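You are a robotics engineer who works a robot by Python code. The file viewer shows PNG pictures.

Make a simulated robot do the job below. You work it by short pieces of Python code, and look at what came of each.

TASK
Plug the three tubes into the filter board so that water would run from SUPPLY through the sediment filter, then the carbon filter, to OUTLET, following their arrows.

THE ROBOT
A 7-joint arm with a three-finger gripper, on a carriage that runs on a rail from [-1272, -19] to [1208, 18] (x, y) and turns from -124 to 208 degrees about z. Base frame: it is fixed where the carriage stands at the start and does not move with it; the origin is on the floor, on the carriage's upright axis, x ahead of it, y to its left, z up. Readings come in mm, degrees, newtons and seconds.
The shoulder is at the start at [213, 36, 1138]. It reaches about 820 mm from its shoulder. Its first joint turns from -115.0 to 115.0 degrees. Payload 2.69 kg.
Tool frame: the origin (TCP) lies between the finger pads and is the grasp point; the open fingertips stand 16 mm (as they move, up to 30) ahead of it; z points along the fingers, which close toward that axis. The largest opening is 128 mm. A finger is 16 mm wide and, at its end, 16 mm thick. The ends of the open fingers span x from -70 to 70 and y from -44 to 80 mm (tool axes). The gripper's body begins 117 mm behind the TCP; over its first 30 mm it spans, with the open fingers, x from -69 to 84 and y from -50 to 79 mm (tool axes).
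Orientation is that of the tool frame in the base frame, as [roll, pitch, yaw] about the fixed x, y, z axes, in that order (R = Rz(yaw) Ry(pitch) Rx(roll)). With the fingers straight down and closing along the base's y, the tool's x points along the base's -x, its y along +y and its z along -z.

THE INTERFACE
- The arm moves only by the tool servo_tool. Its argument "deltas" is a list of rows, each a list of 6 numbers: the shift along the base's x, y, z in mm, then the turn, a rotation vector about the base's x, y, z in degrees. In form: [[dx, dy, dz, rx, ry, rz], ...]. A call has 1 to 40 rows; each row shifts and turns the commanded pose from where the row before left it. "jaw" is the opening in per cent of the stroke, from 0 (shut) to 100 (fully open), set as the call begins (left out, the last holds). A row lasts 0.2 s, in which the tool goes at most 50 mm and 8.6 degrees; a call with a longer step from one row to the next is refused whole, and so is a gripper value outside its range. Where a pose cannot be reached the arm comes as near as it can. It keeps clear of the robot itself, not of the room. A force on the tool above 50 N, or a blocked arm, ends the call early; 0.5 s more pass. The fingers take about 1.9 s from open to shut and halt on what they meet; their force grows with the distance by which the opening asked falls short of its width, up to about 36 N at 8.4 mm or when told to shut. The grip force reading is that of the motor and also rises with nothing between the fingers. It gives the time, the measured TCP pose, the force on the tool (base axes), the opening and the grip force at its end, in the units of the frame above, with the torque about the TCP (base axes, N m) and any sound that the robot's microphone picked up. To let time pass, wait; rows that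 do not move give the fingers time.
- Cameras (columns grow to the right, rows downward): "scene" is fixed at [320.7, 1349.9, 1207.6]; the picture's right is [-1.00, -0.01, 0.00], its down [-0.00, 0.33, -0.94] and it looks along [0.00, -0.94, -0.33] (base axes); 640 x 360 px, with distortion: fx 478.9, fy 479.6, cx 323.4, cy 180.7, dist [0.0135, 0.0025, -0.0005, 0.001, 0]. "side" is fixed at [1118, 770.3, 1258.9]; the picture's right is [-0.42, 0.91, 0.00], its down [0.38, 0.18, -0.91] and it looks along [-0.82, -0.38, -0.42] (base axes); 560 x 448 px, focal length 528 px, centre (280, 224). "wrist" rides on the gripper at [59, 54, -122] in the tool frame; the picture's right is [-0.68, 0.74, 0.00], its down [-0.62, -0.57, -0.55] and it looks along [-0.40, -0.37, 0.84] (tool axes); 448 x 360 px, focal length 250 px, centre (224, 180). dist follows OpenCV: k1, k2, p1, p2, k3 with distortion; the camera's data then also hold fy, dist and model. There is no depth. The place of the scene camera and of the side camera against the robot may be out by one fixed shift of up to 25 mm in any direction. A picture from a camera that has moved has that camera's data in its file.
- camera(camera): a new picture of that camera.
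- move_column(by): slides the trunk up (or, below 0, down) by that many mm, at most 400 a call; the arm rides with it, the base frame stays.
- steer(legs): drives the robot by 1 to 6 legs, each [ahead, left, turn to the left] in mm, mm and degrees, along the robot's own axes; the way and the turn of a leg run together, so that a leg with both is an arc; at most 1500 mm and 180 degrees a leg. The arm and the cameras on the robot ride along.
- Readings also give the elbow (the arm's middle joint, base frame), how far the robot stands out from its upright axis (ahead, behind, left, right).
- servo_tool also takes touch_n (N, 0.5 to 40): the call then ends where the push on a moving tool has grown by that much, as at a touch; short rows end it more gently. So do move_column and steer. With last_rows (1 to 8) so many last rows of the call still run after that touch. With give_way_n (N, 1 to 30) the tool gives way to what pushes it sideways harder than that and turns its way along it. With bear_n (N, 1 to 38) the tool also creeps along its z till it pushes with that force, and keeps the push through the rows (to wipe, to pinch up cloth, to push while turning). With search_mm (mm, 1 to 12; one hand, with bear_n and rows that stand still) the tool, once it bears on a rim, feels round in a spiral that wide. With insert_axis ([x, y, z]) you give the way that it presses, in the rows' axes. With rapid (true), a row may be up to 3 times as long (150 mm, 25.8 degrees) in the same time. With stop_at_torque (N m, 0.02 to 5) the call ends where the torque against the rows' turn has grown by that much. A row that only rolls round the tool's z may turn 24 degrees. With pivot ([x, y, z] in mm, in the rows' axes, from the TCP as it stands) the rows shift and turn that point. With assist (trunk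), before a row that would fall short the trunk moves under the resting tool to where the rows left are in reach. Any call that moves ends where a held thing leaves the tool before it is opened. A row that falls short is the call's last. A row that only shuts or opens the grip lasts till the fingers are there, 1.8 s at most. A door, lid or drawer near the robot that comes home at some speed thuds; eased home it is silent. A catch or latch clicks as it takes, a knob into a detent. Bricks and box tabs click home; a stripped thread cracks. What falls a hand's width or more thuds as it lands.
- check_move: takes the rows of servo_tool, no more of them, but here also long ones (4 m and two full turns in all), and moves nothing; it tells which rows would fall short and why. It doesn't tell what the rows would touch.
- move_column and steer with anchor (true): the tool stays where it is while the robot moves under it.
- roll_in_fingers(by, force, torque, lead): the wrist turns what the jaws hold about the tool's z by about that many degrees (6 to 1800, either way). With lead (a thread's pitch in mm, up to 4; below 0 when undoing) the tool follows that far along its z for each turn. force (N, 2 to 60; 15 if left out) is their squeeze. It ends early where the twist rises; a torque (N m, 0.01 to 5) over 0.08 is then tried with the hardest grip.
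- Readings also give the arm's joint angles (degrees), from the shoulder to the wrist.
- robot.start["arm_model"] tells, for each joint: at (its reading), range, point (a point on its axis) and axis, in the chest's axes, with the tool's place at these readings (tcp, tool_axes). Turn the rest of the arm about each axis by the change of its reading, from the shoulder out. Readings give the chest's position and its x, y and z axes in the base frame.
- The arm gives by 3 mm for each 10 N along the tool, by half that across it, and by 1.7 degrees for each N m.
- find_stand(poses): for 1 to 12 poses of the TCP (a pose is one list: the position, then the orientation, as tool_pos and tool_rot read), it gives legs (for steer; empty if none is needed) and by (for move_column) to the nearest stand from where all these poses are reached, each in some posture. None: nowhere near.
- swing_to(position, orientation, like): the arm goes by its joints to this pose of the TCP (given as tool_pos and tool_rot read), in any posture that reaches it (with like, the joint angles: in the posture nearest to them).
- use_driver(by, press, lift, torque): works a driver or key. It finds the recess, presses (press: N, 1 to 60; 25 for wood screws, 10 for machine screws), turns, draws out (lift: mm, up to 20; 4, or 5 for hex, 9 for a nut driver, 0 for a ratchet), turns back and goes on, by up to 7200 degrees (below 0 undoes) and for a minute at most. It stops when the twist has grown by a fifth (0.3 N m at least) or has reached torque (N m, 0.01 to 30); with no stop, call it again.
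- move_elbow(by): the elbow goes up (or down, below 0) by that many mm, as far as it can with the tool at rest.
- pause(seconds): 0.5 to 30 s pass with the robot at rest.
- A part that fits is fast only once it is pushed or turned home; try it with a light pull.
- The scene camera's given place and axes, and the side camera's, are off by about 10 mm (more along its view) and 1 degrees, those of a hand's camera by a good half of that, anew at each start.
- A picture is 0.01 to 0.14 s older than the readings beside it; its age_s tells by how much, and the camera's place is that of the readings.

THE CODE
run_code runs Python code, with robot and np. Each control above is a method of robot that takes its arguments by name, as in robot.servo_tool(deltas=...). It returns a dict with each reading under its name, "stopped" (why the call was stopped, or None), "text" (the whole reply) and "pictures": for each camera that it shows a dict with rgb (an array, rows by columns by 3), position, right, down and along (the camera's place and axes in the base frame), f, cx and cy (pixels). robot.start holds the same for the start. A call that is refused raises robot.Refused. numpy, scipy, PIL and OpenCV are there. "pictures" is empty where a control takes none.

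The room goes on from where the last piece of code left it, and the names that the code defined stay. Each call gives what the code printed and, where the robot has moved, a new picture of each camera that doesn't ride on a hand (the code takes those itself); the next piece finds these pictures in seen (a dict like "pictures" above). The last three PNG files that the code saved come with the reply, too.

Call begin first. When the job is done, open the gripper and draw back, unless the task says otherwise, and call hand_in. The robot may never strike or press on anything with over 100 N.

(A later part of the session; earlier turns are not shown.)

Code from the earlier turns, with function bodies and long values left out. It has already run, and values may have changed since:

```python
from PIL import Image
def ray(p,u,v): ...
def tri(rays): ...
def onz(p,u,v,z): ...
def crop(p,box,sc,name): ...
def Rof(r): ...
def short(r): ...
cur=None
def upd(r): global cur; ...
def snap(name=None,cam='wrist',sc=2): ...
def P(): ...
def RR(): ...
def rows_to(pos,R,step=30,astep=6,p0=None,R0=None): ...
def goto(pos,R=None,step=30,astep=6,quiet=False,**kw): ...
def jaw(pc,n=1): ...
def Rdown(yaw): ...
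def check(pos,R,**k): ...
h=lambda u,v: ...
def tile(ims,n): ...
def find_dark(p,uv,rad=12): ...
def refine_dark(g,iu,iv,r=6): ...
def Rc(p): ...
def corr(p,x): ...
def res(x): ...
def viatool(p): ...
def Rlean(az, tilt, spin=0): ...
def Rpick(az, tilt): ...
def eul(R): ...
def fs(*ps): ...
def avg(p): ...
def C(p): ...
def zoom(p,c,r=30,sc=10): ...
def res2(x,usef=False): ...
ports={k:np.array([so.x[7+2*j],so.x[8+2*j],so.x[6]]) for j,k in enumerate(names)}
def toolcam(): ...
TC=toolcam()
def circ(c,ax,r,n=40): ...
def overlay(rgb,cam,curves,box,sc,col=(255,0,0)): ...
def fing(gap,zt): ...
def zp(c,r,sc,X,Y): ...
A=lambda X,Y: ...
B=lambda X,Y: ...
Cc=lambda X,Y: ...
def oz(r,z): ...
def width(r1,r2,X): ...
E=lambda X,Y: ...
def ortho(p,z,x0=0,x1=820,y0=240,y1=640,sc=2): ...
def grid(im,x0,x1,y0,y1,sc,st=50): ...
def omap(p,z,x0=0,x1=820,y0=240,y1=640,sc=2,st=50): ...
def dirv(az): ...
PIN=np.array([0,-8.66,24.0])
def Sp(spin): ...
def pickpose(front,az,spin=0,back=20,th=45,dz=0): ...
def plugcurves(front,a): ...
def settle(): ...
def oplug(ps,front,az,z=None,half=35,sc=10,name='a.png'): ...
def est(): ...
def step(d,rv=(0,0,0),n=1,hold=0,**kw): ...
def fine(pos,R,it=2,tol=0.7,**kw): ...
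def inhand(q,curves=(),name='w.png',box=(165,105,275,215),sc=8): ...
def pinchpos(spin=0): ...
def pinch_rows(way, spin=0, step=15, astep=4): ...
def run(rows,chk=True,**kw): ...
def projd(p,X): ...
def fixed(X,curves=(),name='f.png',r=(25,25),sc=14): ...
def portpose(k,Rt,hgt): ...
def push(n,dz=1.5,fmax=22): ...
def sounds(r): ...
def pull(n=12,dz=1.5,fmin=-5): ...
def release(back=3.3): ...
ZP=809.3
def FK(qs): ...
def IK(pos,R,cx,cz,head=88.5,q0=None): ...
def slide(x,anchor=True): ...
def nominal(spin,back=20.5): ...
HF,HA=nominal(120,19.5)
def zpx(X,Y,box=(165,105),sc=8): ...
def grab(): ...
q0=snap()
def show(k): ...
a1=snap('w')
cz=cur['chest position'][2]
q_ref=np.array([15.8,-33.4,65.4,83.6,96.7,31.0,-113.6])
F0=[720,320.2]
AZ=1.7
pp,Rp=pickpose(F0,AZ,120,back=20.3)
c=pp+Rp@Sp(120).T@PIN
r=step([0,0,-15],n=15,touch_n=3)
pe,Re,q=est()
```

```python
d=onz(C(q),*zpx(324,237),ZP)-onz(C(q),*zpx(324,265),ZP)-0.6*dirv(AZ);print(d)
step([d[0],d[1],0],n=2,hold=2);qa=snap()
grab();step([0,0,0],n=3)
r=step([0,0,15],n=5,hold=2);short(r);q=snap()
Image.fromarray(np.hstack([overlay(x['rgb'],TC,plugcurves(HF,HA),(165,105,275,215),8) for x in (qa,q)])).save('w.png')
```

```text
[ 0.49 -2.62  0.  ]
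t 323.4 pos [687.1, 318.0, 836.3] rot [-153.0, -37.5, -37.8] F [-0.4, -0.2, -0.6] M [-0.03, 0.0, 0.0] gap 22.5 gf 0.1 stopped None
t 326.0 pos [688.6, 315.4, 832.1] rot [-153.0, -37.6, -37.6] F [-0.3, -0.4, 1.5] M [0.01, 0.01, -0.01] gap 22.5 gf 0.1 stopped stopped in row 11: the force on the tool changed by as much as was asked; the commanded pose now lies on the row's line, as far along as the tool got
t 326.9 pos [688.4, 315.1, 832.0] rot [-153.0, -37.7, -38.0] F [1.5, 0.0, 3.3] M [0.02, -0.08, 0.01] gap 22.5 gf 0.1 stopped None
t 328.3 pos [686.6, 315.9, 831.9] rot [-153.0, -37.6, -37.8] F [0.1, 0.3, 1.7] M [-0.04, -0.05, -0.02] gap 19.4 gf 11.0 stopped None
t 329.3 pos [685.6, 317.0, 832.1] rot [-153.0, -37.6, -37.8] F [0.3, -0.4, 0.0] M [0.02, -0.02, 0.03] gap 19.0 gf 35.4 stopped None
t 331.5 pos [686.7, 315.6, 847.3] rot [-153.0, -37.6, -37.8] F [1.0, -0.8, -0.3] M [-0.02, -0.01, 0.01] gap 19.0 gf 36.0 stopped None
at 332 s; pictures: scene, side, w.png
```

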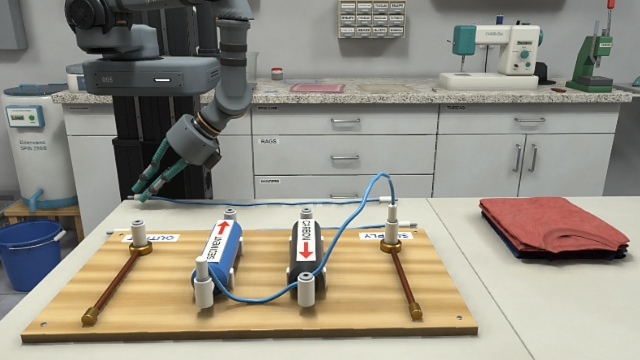

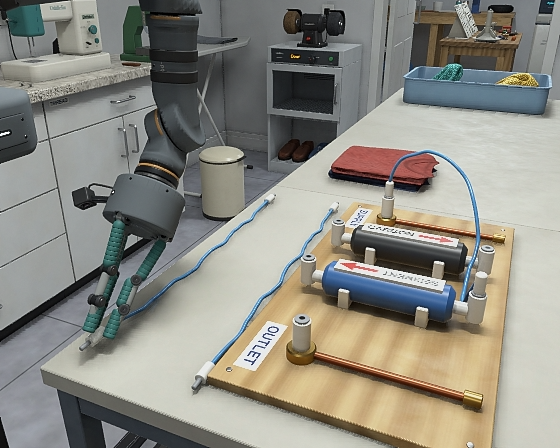

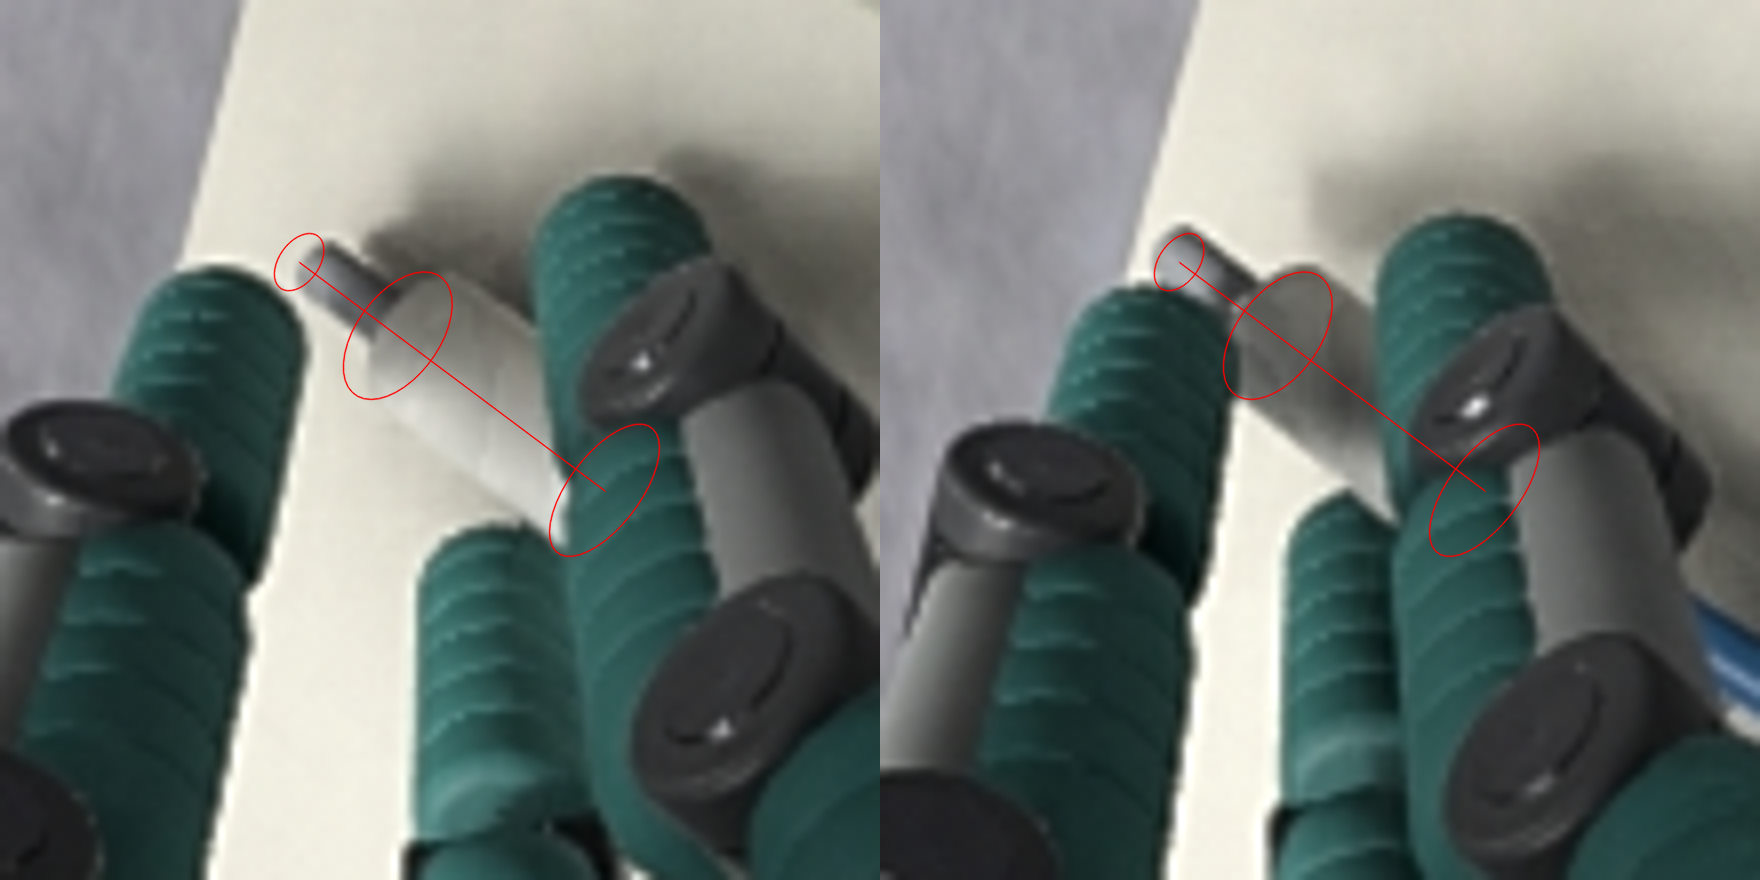

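```python
PK='outlet';Ri=Rlean(5,45)@Sp(120)
r=run(pinch_rows([([690,380,900],Rp),([660,500,950],Rlean(5,0)@Sp(120))],spin=120))
r=run(pinch_rows([(ports[PK]+[5,0,70],Ri)],spin=120))
if r is not None:
    q=fine(portpose(PK,Ri,6),Ri,it=1)
show(PK)
```

```text
t 335.8 pos [668.6, 500.6, 973.1] rot [179.7, 0.0, -24.9] F [-0.5, 0.1, -0.4] M [0.02, -0.02, 0.02] gap 19.0 gf 36.3 stopped None
  joints [21.9, -54.3, 33.8, 116.9, -8.3, 33.9, -43.0] elbow [745.1, 375.2, 1439.0]
t 338.7 pos [648.5, 572.5, 953.7] rot [153.8, 37.9, -33.9] F [-0.3, -0.1, 0.2] M [-0.02, -0.06, -0.01] gap 19.0 gf 36.0 stopped None
  joints [47.0, -55.4, 60.8, 89.1, 48.9, 59.8, -126.5] elbow [860.9, 444.0, 1333.5]
fine err [-0.67 -0.16 -0.63] [-0.13 -0.29 -0.51] F [0.8, -0.6, 0.3] None
front rel. port [-0.53  0.02 20.25] tip [-0.45 -0.01  5.25] F [0.8, -0.6, 0.3]
at 340 s; pictures: scene, side, w.png, f.png
```

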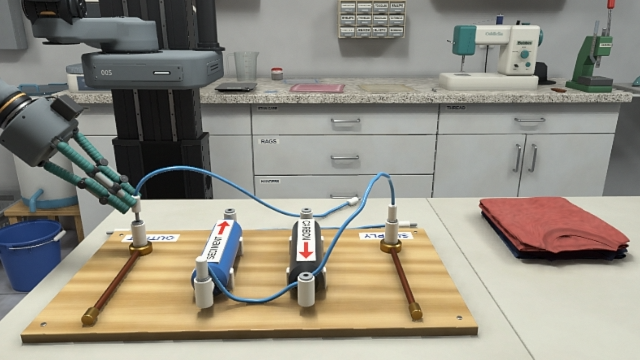

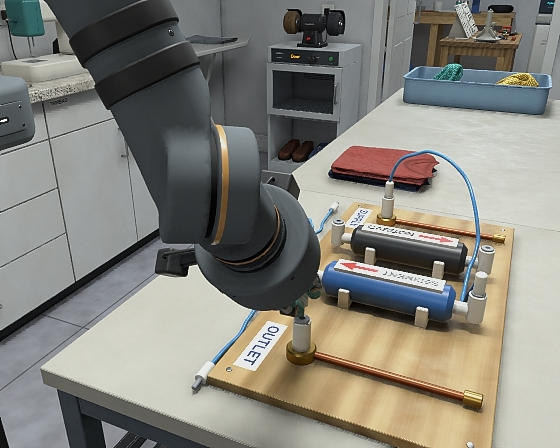

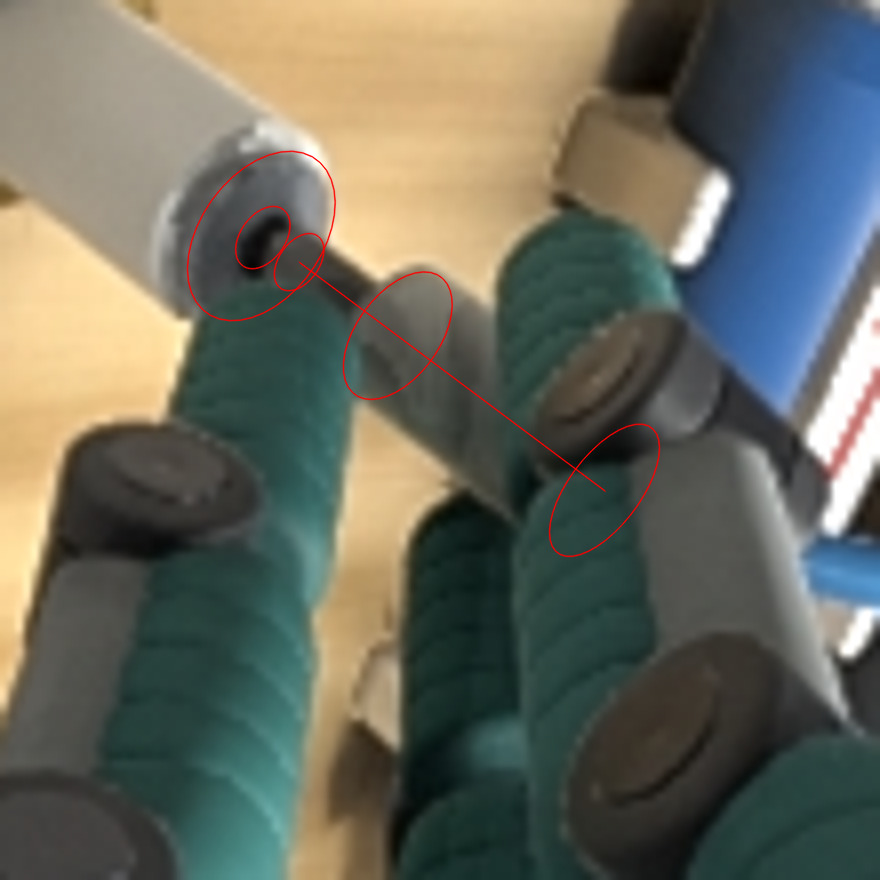

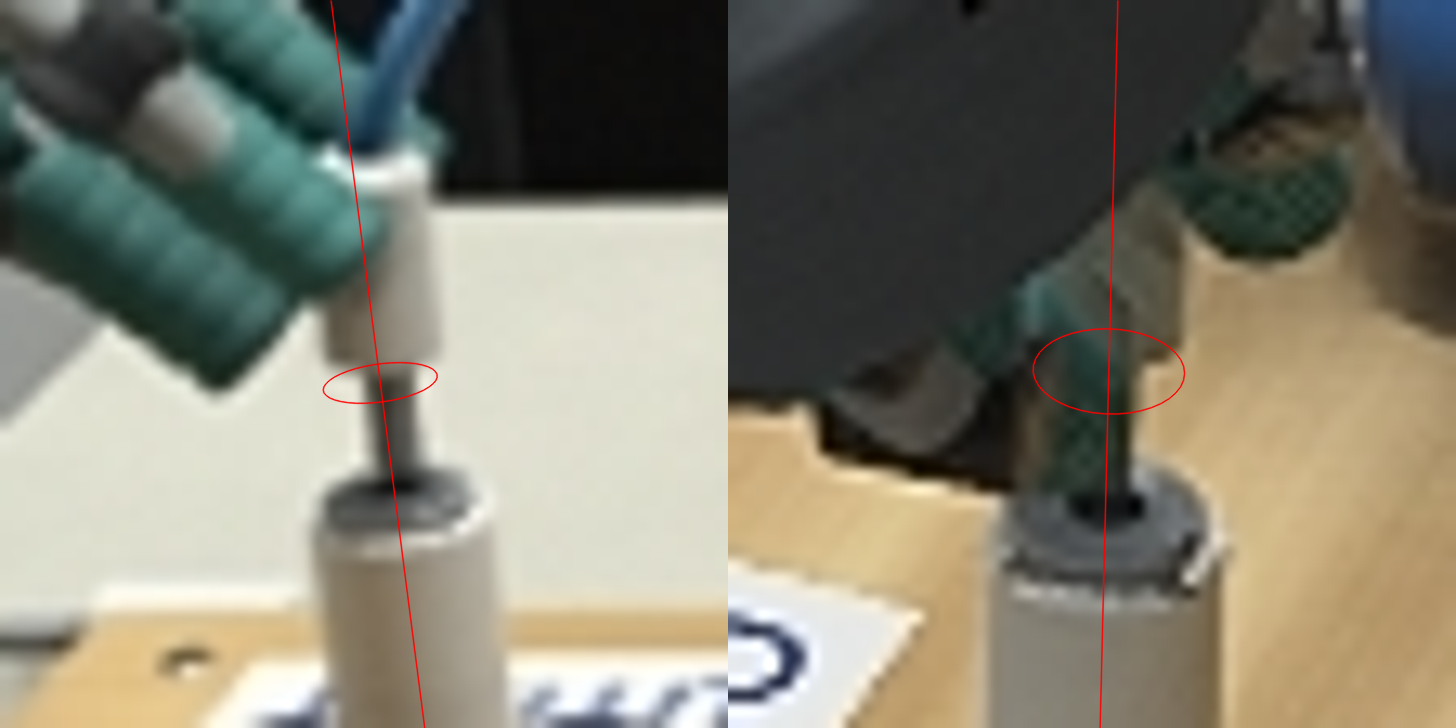

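```python
step([1.0,0.5,-2],n=2,hold=2)
def seat():
    r=step([0,0,-9],n=9,touch_n=4);short(r)
    r=push(5,fmax=8)
    pe,Re,q=est()
    if (pe+Re@HF-ports[PK])[2]>11: print('not in the hole');return False
    r=push(10,fmax=20)
    if any('snap' in x for x in sounds(r)):
        r=push(3,fmax=14);r=pull(11);return True
    return False
print(seat());show(PK)
```

```text
t 343.3 pos [643.7, 572.1, 918.2] rot [153.1, 37.9, -34.9] F [-0.7, 0.0, 1.3] M [-0.02, 0.05, 0.02] gap 19.0 gf 35.8 stopped stopped in row 7: the force on the tool changed by as much as was asked; the commanded pose now lies on the row's line, as far along as the tool got
0 front [ 0.77  0.81 14.28] F [-1.26, -0.04, 0.78] M [-0.04, 0.06, 0.01] gap 19.0 [] None
1 front [ 0.38 -0.13 12.79] F [-2.19, 0.31, 1.73] M [0.01, 0.17, 0.03] gap 19.0 [] None
2 front [ 1.3   0.25 11.32] F [-2.82, 0.09, 3.75] M [0.03, 0.22, 0.0] gap 19.0 [] None
3 front [ 0.53 -0.33 11.59] F [-2.65, 0.09, 4.66] M [0.02, 0.25, -0.02] gap 19.0 [] None
4 front [1.44 0.48 8.13] F [-1.71, 0.18, 3.29] M [0.03, 0.07, -0.03] gap 19.0 [] None
0 front [1.5  1.12 7.67] F [-2.08, 0.1, 4.22] M [0.02, 0.21, 0.0] gap 19.0 [] None
1 front [ 0.72 -0.36  6.5 ] F [-0.87, -0.72, 6.55] M [-0.03, 0.2, -0.03] gap 19.0 [] None
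2 front [1.5  0.66 5.84] F [-1.71, -0.63, 8.27] M [-0.01, 0.25, 0.04] gap 19.0 [] None
3 front [1.51 0.67 5.72] F [-2.23, -0.85, 9.08] M [-0.04, 0.32, 0.02] gap 19.0 [] None
4 front [0.81 0.63 5.12] F [-2.03, -0.84, 11.49] M [-0.08, 0.39, 0.04] gap 19.0 [] None
5 front [0.89 0.63 4.77] F [-1.65, -1.02, 13.18] M [-0.04, 0.36, 0.01] gap 19.0 [] None
6 front [ 1.55 -0.19  1.59] F [-2.63, -0.33, 9.78] M [-0.02, 0.27, 0.02] gap 19.0 ['heard: snap'] None
0 front [0.83 0.82 1.27] F [-2.21, -0.43, 13.18] M [-0.05, 0.36, 0.01] gap 19.0 [] None
1 front [0.81 0.82 1.3 ] F [-2.35, -0.78, 13.79] M [-0.04, 0.37, -0.01] gap 19.0 [] None
2 front [0.78 0.66 0.46] F [-0.65, -1.06, 18.53] M [-0.07, 0.41, 0.05] gap 19.0 [] None
up 0 front [0.79 0.61 0.43] F [-2.08, -0.89, 15.96] gap 19.0 [] None
up 1 front [0.64 0.19 1.13] F [-1.33, -0.79, 11.96] gap 19.0 [] None
up 2 front [1.17 0.62 0.54] F [-1.2, -0.39, 9.56] gap 19.0 [] None
up 3 front [0.49 0.96 1.05] F [-0.82, -1.28, 5.59] gap 19.0 [] None
up 4 front [0.49 0.92 1.06] F [-2.25, -0.1, 2.57] gap 19.0 [] None
up 5 front [1.12 1.23 0.82] F [-2.9, 0.15, -1.09] gap 19.0 [] None
up 6 front [1.22 0.48 1.28] F [-2.84, 0.81, -3.55] gap 19.0 [] None
up 7 front [1.26 0.51 1.3 ] F [-3.04, 1.0, -5.16] gap 19.0 [] None
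True
front rel. port [1.26 0.51 1.3 ] tip [  1.3    0.48 -13.7 ] F [-4.2, 1.0, -5.1]
at 364 s; pictures: scene, side, w.png, f.png
```

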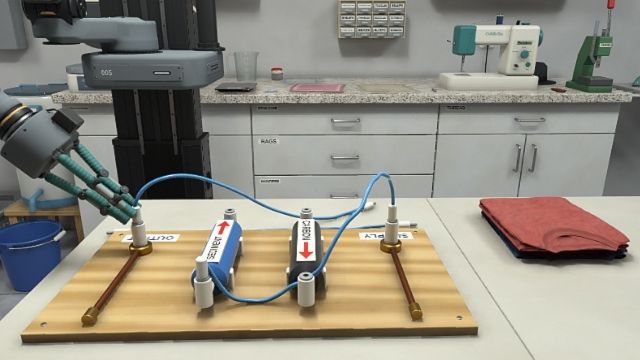

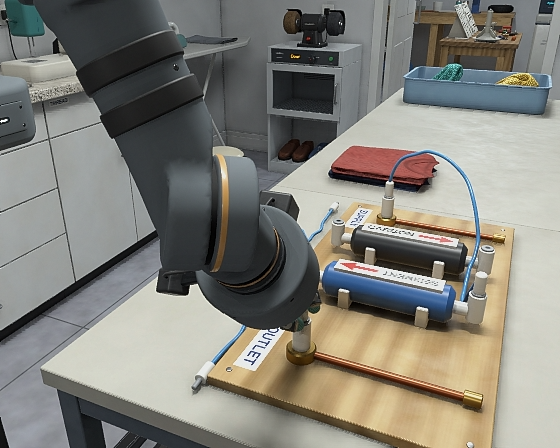

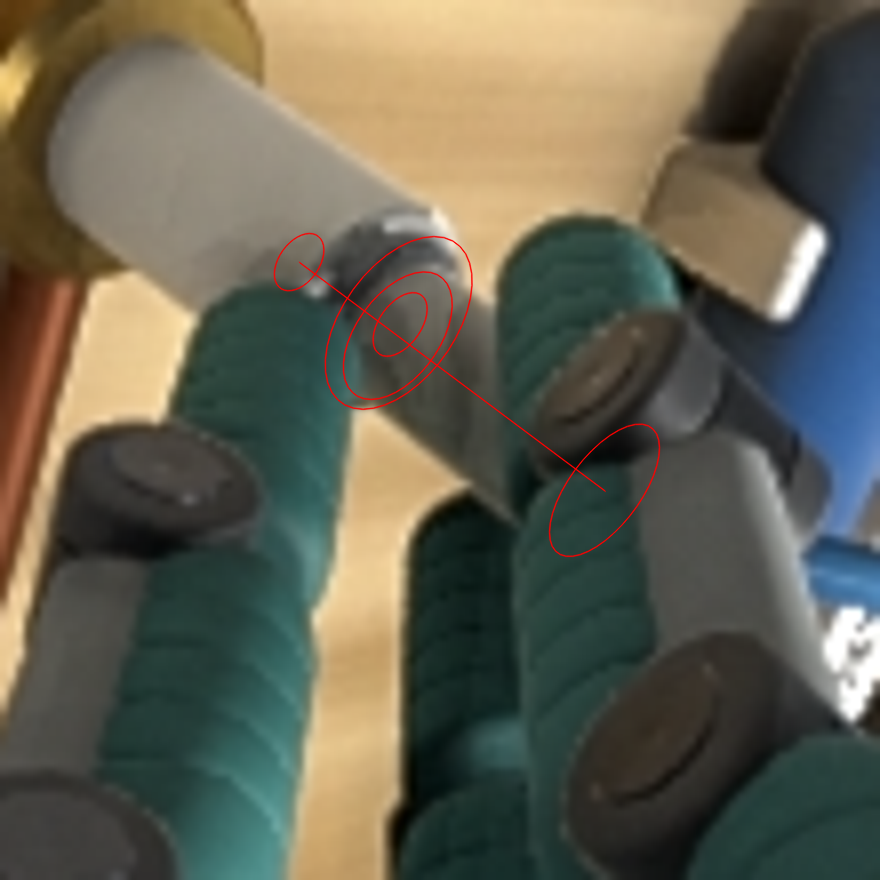

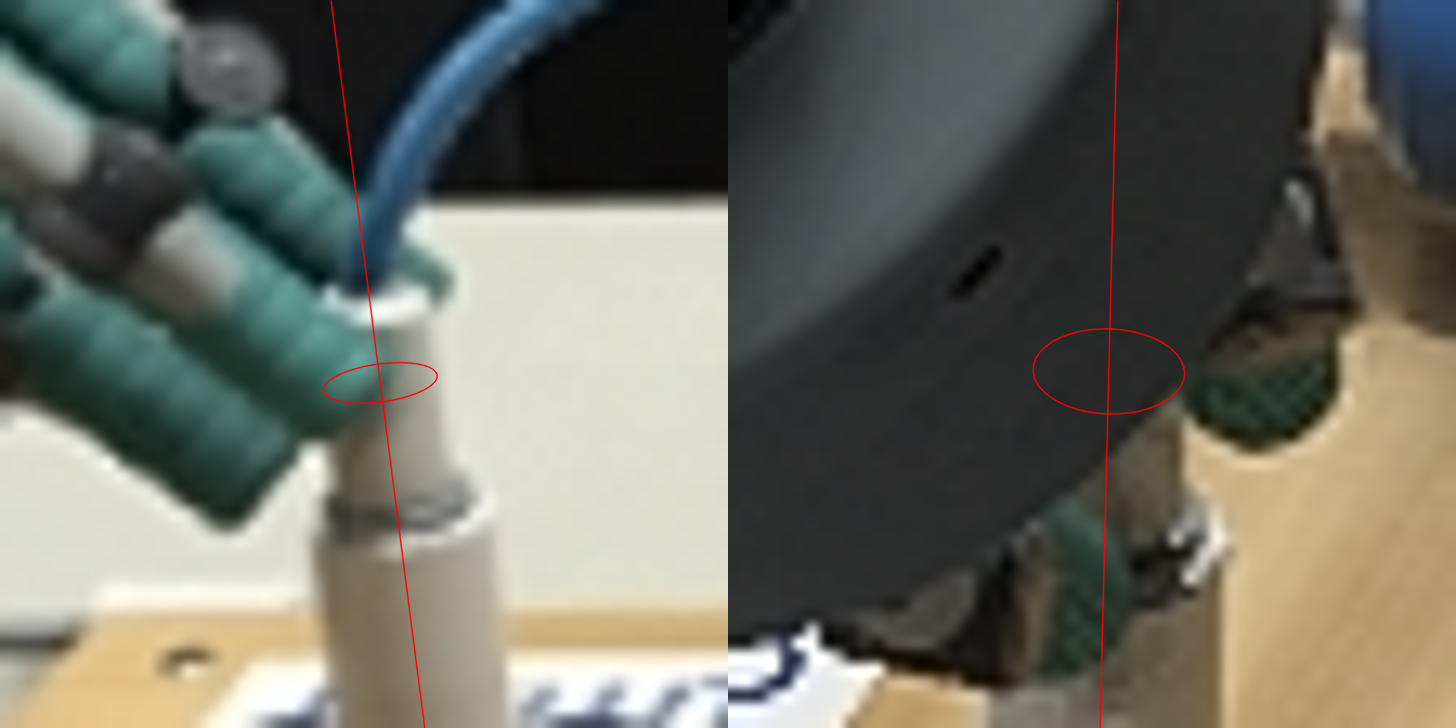

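```python
release(3.0)
step([0,0,70],n=3)
r=run(pinch_rows([([700,500,1050],Rdown(-60)),([640,420,1050],Rdown(-100))],step=25,astep=5))
slide(430,anchor=False)
jaw(60)
goto([260,370,1000],Rdown(-130),quiet=True);settle();a0=snap('w')
Image.fromarray(omap(C(a0),809,80,500,250,560,3)).save('a.png')
```

```text
t 365.0 pos [644.2, 571.4, 903.8] rot [153.2, 37.8, -34.9] F [-2.8, 0.2, -0.3] M [0.03, 0.03, 0.0] gap 19.0 gf 35.4 stopped None
t 366.2 pos [646.2, 571.3, 905.1] rot [153.2, 37.8, -34.9] F [0.3, 0.1, 0.5] M [0.02, 0.01, 0.02] gap 31.0 gf 0.0 stopped None
t 368.7 pos [680.8, 575.4, 939.8] rot [153.2, 37.8, -34.9] F [0.1, -0.2, -1.4] M [0.02, -0.01, -0.01] gap 31.0 gf 0.0 stopped None
t 374.5 pos [632.4, 423.7, 1077.8] rot [179.9, -0.2, -100.1] F [-0.7, -1.2, -0.2] M [-0.03, 0.0, 0.0] gap 31.0 gf 0.0 stopped None
  joints [11.0, -54.5, 10.7, 128.0, -12.2, 48.0, 39.5] elbow [751.9, 290.2, 1507.8]
t 377.1 pos [288.4, 416.8, 1077.5] rot [180.0, -0.3, -100.1] F [0.1, 0.8, 0.0] M [-0.01, -0.01, -0.01] gap 31.0 gf 0.1 stopped None
[433.4, 7.9, 88.6] [11.0, -54.5, 10.8, 127.9, -12.1, 48.1, 39.3]
t 378.1 pos [288.3, 416.8, 1077.5] rot [180.0, -0.3, -100.1] F [-0.6, 0.2, 0.0] M [-0.01, 0.03, 0.0] gap 76.4 gf 0.0 stopped None
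at 380 s; pictures: scene, side, w.png, a.png
```

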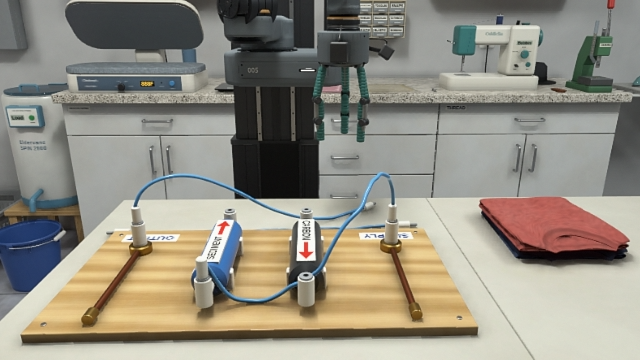

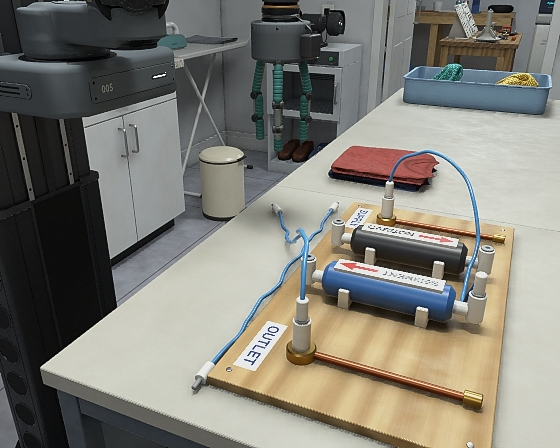

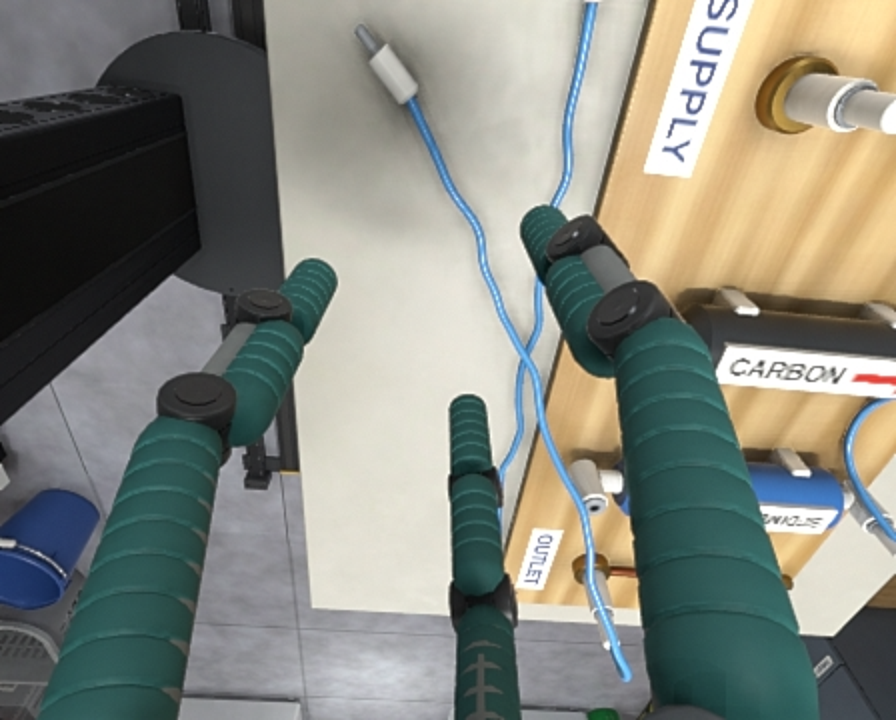

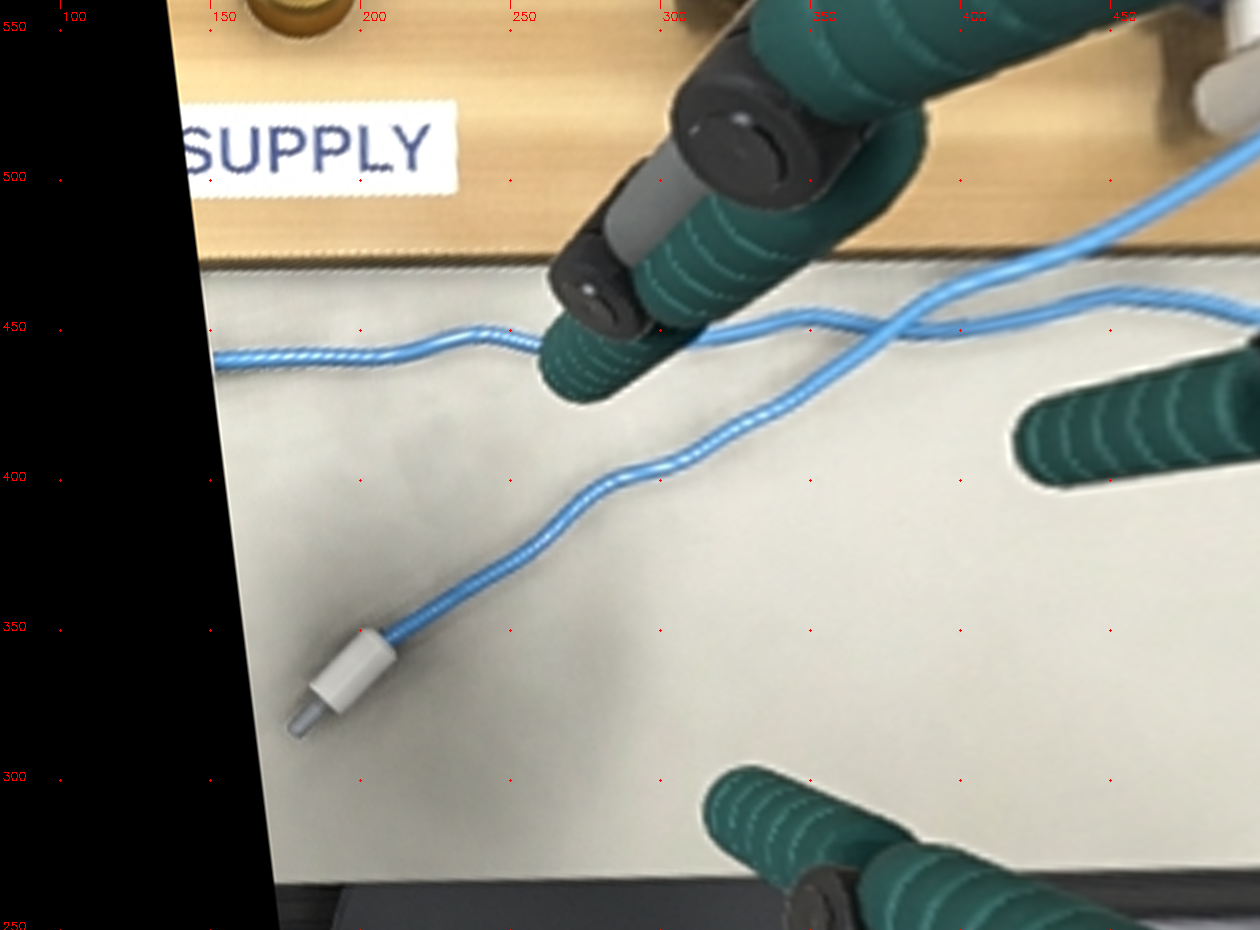

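```python
goto([225,350,895],Rdown(-110));settle();a1=snap()
F0=[188.5,327.5];AZ=224
oplug([a1],F0,AZ)
cz=cur['chest position'][2];print(cz)
pp,Rp=pickpose(F0,AZ,0,back=20)
for cx in (430,550,620):
    qq=None;print(cx)
    for pos,R in [(pp,Rp),([260,450,1050],Rlean(224,0)),([300,600,1080],Rlean(245,25)),([320,720,1000],Rlean(260,45)),(ports['car_far']+[-4,-22,35],Rlean(260,45))]:
        qq,e=IK(pos,R,cx,cz,q0=qq);print('  ',qq.round(),round(e,2))
```

```text
t 381.2 pos [223.1, 350.0, 894.2] rot [-179.9, 0.1, -109.8] F [0.0, -0.4, 0.3] M [-0.01, -0.03, -0.04] gap 76.4 gf 0.2 stopped None
  !! off by 2.1 0.2 None
1220.6
430
   [ -20.   13.   74.  118.   51.   45. -116.] 0.03
   [ -2. -37.  15. 126. -12.  46. -19.] 0.02
   [ -6. -27.  20. 116. -48.  41. -14.] 0.02
   [  21.  -56.   48.  104. -113.   35.   41.] 0.03
   [  19.  -51.   64.   98. -131.   39.   58.] 0.02
550
   [ -17.  -15.   74.  109.   66.   52. -107.] 0.02
   [-16. -33.  24. 110. -14.  53. -10.] 0.01
   [-19. -25.  29. 100. -47.  53. -14.] 0.01
   [ -2. -41.  51.  96. -99.  39.  30.] 0.02
   [  -1.  -41.   67.   88. -111.   39.   44.] 0.02
620
   [-21. -20.  75.  99.  65.  53. -96.] 0.01
   [-25. -28.  31.  98. -16.  60.  -8.] 0.01
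   [-28. -20.  36.  86. -47.  62. -17.] 0.0
   [-16. -30.  54.  88. -90.  42.  20.] 0.02
   [ -15.  -29.   70.   79. -100.   40.   33.] 0.02
at 382 s; pictures: scene, side, a.png
```

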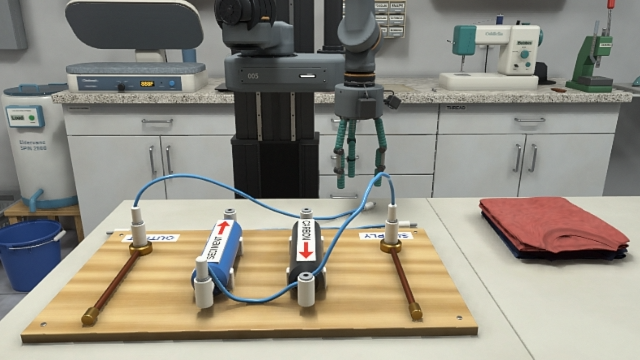

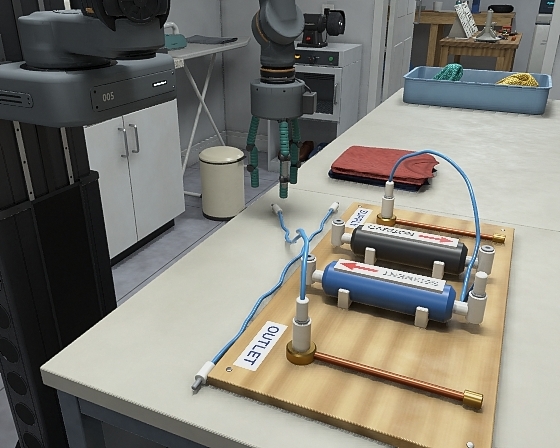

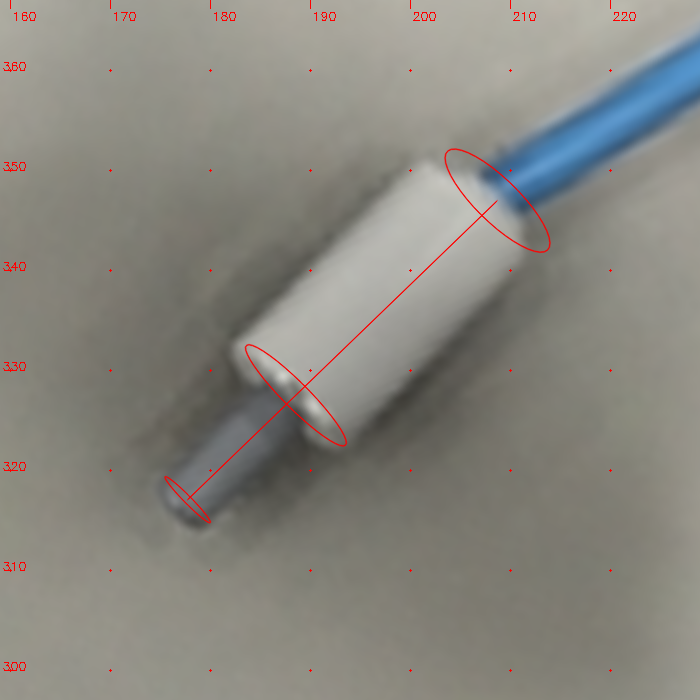

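```python
F0=[187.5,327];AZ=225.5
goto([225,360,960],quiet=True);jaw(21)
slide(560)
pp,Rp=pickpose(F0,AZ,0,back=20.3)
c=pp+Rp@PIN
r=run(pinch_rows([(c+[0,0,100],Rp),(c+[0,0,30],Rp)],spin=0,step=25,astep=5))
q=fine(pp+[0,0,13],Rp,it=3)
oplug([q],F0,AZ)
HF,HA=nominal(0,20.3)
```

```text
t 383.7 pos [226.3, 360.3, 960.6] rot [-179.7, 0.1, -109.9] F [0.2, -0.2, 0.4] M [0.0, 0.03, 0.04] gap 26.7 gf 0.0 stopped None
t 386.9 pos [224.0, 358.8, 960.0] rot [-179.7, 0.1, -109.8] F [-0.3, 0.3, 0.8] M [-0.03, 0.03, 0.01] gap 26.7 gf 0.0 stopped None
[562.8, 5.7, 88.8] [-7.6, -60.8, 37.4, 113.0, -9.1, 34.7, 78.3]
t 391.1 pos [210.7, 350.1, 860.9] rot [134.7, 0.0, -44.4] F [0.0, -0.6, -0.1] M [0.0, 0.03, -0.02] gap 26.7 gf 0.1 stopped None
  joints [34.9, -82.0, 77.1, 75.5, 49.4, 60.0, -69.8] elbow [445.1, 396.0, 1250.5]
fine err [-0.64 -0.59  0.45] [-0.25  0.05  0.06] F [0.3, 0.6, -0.1] None
at 393 s; pictures: scene, side, a.png
```

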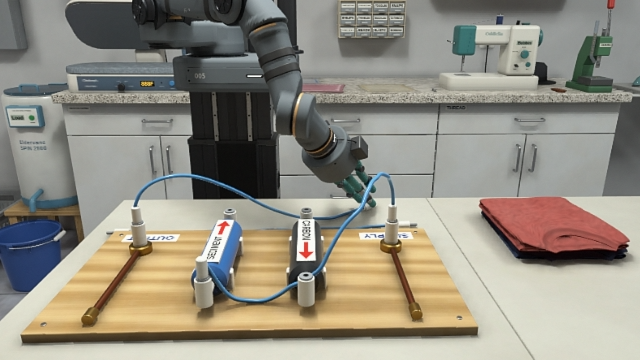

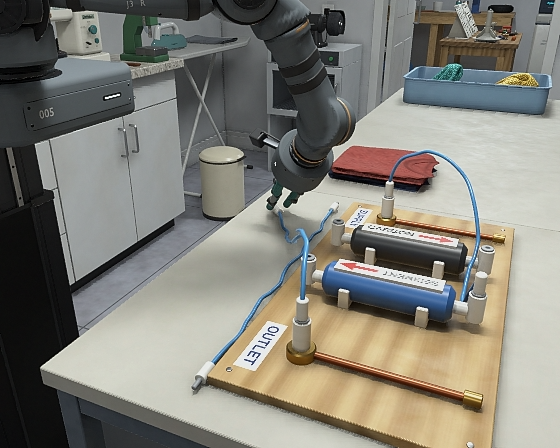

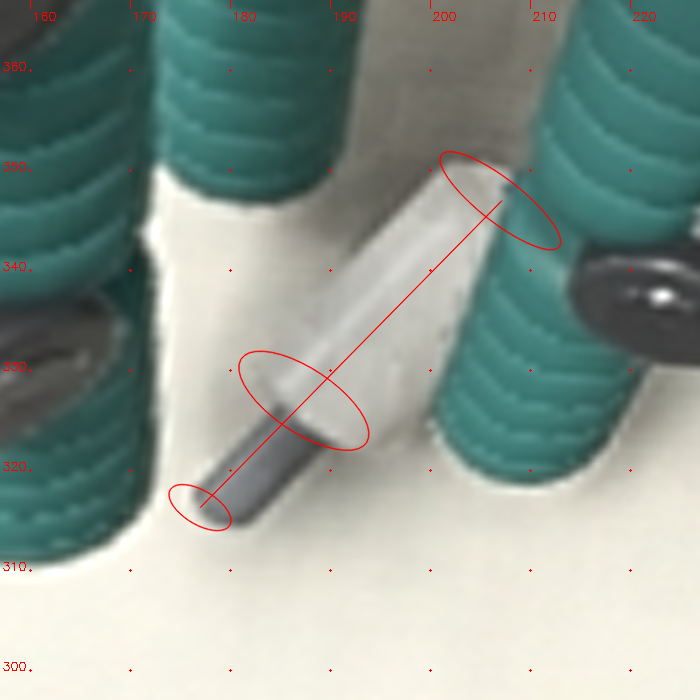

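```python
step([2.2,0.0,-3],(0,0,0.8),n=2,hold=1)
r=step([0,0,-15],n=15,touch_n=3);short(r)
step([0,0,2],hold=2)
pe,Re,q=est();print(pe,pe-pp)
# model of where the plug should appear now: the closed pose, lowered by the height still to go
def expect(back,spin,pe,Re):
    f,a=nominal(spin,back);return plugcurves(f+Re.T@np.array([0,0,-(pe[2]-831.7)])-1.2*a,a)
inhand(q,expect(20.3,0,pe,Re))
```

```text
t 396.9 pos [211.5, 350.1, 835.2] rot [134.8, -0.1, -43.8] F [-0.2, -1.2, 0.7] M [0.0, 0.01, -0.01] gap 26.7 gf 0.1 stopped stopped in row 11: the force on the tool changed by as much as was asked; the commanded pose now lies on the row's line, as far along as the tool got
[211.99 349.04 836.08] [ 2.66 -0.18  3.68]
at 398 s; pictures: scene, side, w.png
```

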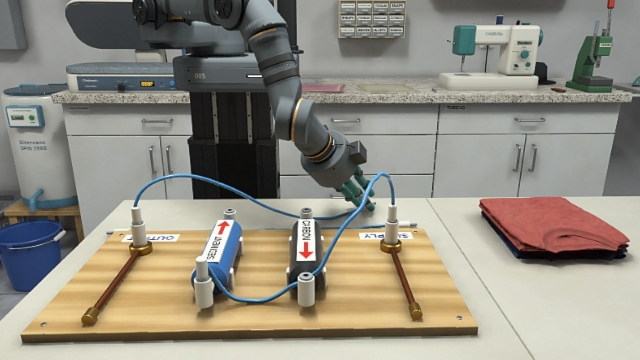

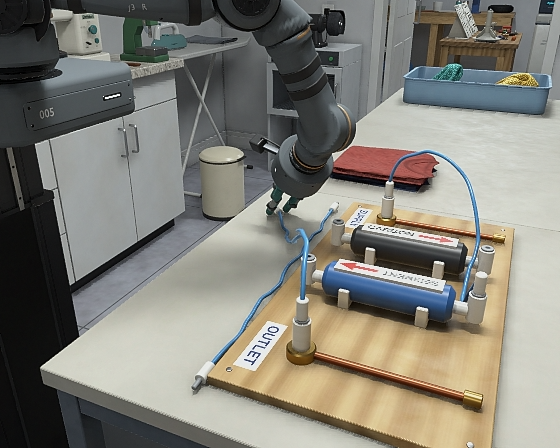

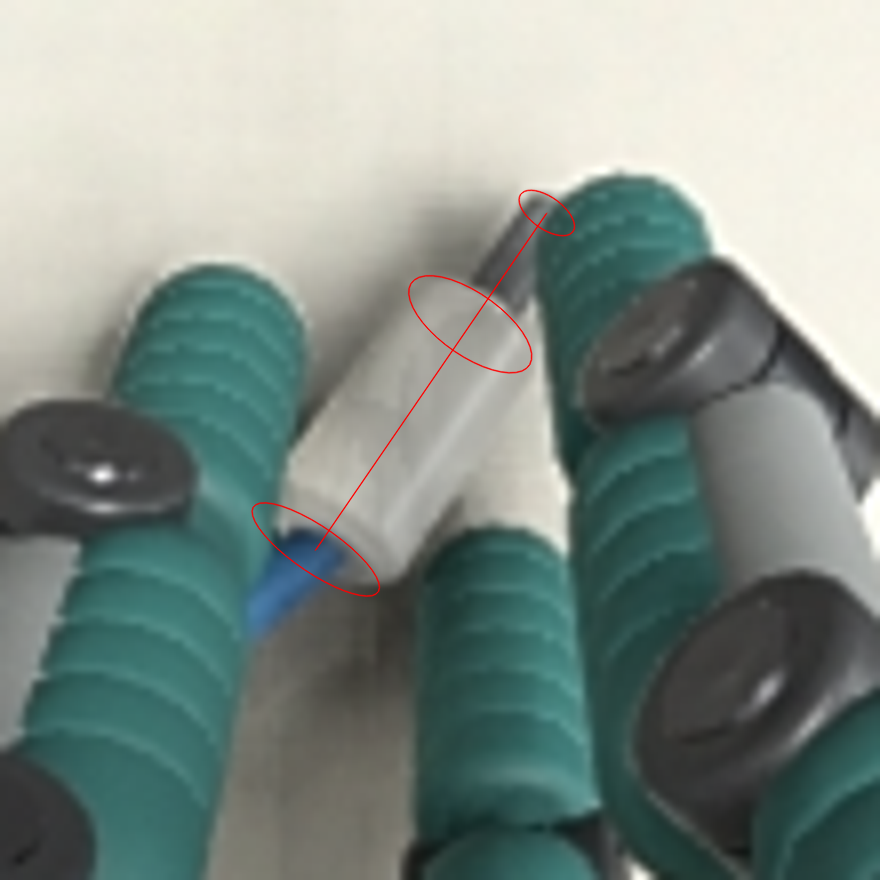

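```python
grab();step([0,0,0],n=3)
r=step([0,0,15],n=5,hold=2);short(r);qa=snap()
r=run(pinch_rows([([240,380,930],RR())],spin=0));q=snap()
Image.fromarray(np.hstack([overlay(x['rgb'],TC,plugcurves(HF,HA),(165,105,275,215),8) for x in (qa,q)])).save('w.png')
```

```text
t 398.3 pos [212.1, 349.0, 836.5] rot [134.7, -0.1, -43.4] F [0.7, 0.9, 0.6] M [-0.01, 0.0, 0.0] gap 22.6 gf 0.1 stopped None
t 401.0 pos [211.6, 349.6, 832.5] rot [134.7, -0.1, -43.4] F [0.6, 0.8, -0.5] M [0.01, 0.03, 0.0] gap 22.6 gf 0.2 stopped stopped in row 11: the force on the tool changed by as much as was asked; the commanded pose now lies on the row's line, as far along as the tool got
t 401.9 pos [211.5, 349.8, 832.4] rot [134.7, -0.2, -43.5] F [1.9, 0.7, 2.2] M [0.01, -0.05, -0.01] gap 22.6 gf 0.0 stopped None
t 403.1 pos [211.9, 349.9, 831.6] rot [134.7, -0.2, -43.5] F [0.9, 0.4, 1.6] M [0.02, 0.0, -0.02] gap 18.5 gf 9.7 stopped None
t 408.5 pos [211.9, 349.9, 831.5] rot [134.7, -0.2, -43.5] F [0.0, -0.1, -0.4] M [-0.01, -0.02, -0.01] gap 17.9 gf 36.0 stopped None
t 410.7 pos [210.6, 349.5, 846.2] rot [134.7, -0.2, -43.4] F [0.2, -0.8, -0.1] M [0.01, 0.02, 0.0] gap 17.9 gf 35.9 stopped None
t 412.8 pos [248.1, 387.7, 955.0] rot [134.8, -0.1, -43.5] F [-1.0, 0.3, -0.1] M [0.0, 0.0, 0.0] gap 17.9 gf 35.8 stopped None
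  joints [36.9, -77.0, 62.7, 81.5, 36.1, 69.1, -66.2] elbow [490.2, 403.8, 1322.2]
at 413 s; pictures: scene, side, w.png
```

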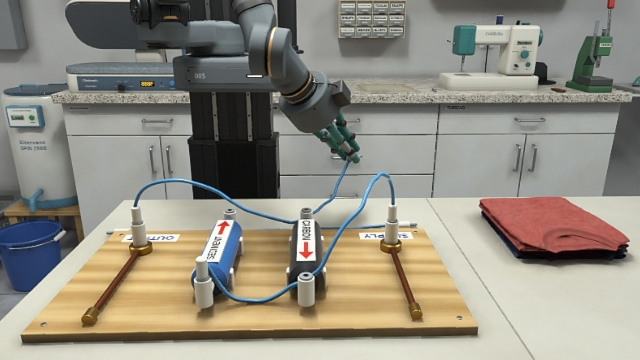

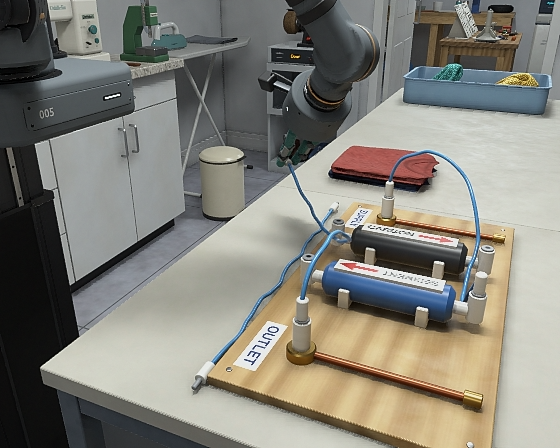

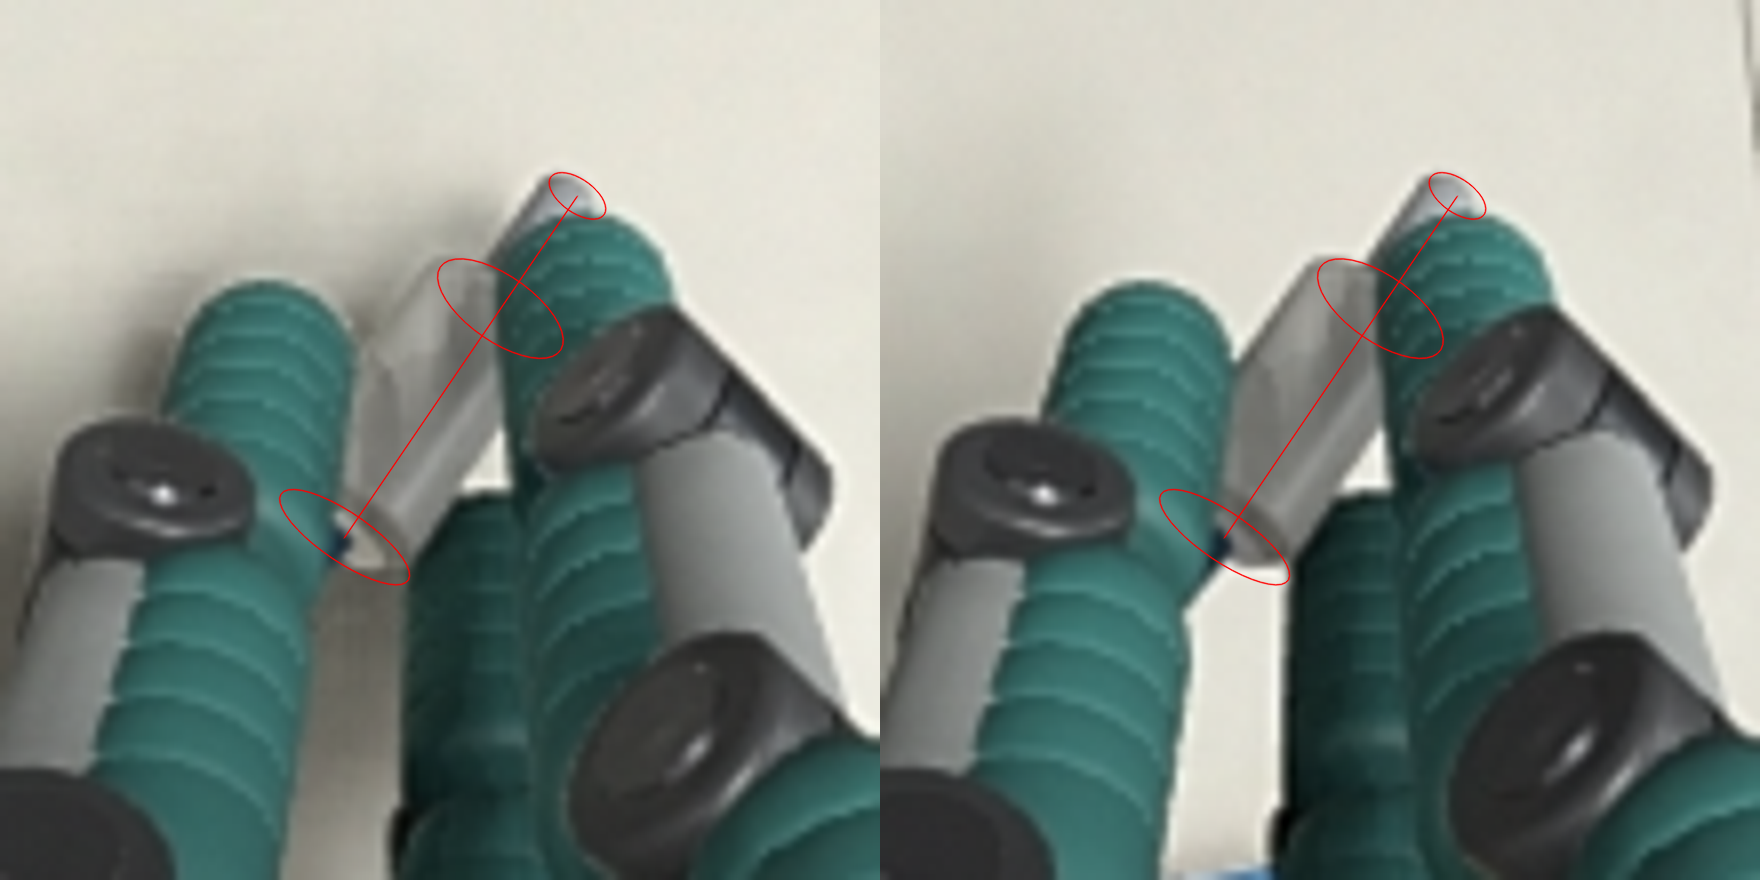

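```python
PK='car_far';Ri=Rlean(260,45)
r=run(pinch_rows([([245,420,1050],Rpick(226,25)),([250,470,1120],Rlean(230,0))],spin=0))
b1=snap(cam='scene');b2=snap(cam='side')
r=run(pinch_rows([([260,600,1130],Rlean(245,25)),([300,720,1100],Ri)],spin=0))
Image.fromarray(np.hstack([b1['rgb'],b2['rgb'][:360]])).save('a.png')
```

```text
t 418.6 pos [244.1, 464.1, 1143.9] rot [-180.0, 0.2, -40.1] F [0.3, 0.4, -0.5] M [-0.01, 0.06, 0.02] gap 17.9 gf 35.5 stopped None
  joints [9.5, -65.9, 33.7, 71.4, -26.1, 89.0, -21.0] elbow [436.7, 331.5, 1450.1]
t 422.8 pos [294.1, 696.8, 1111.5] rot [-135.0, 0.4, -10.1] F [-0.3, -0.4, -0.3] M [0.01, 0.01, 0.02] gap 17.9 gf 36.0 stopped None
  joints [18.0, -70.3, 47.3, 73.0, -70.0, 57.3, -10.6] elbow [434.6, 364.4, 1394.8]
at 423 s; pictures: scene, side, a.png
```

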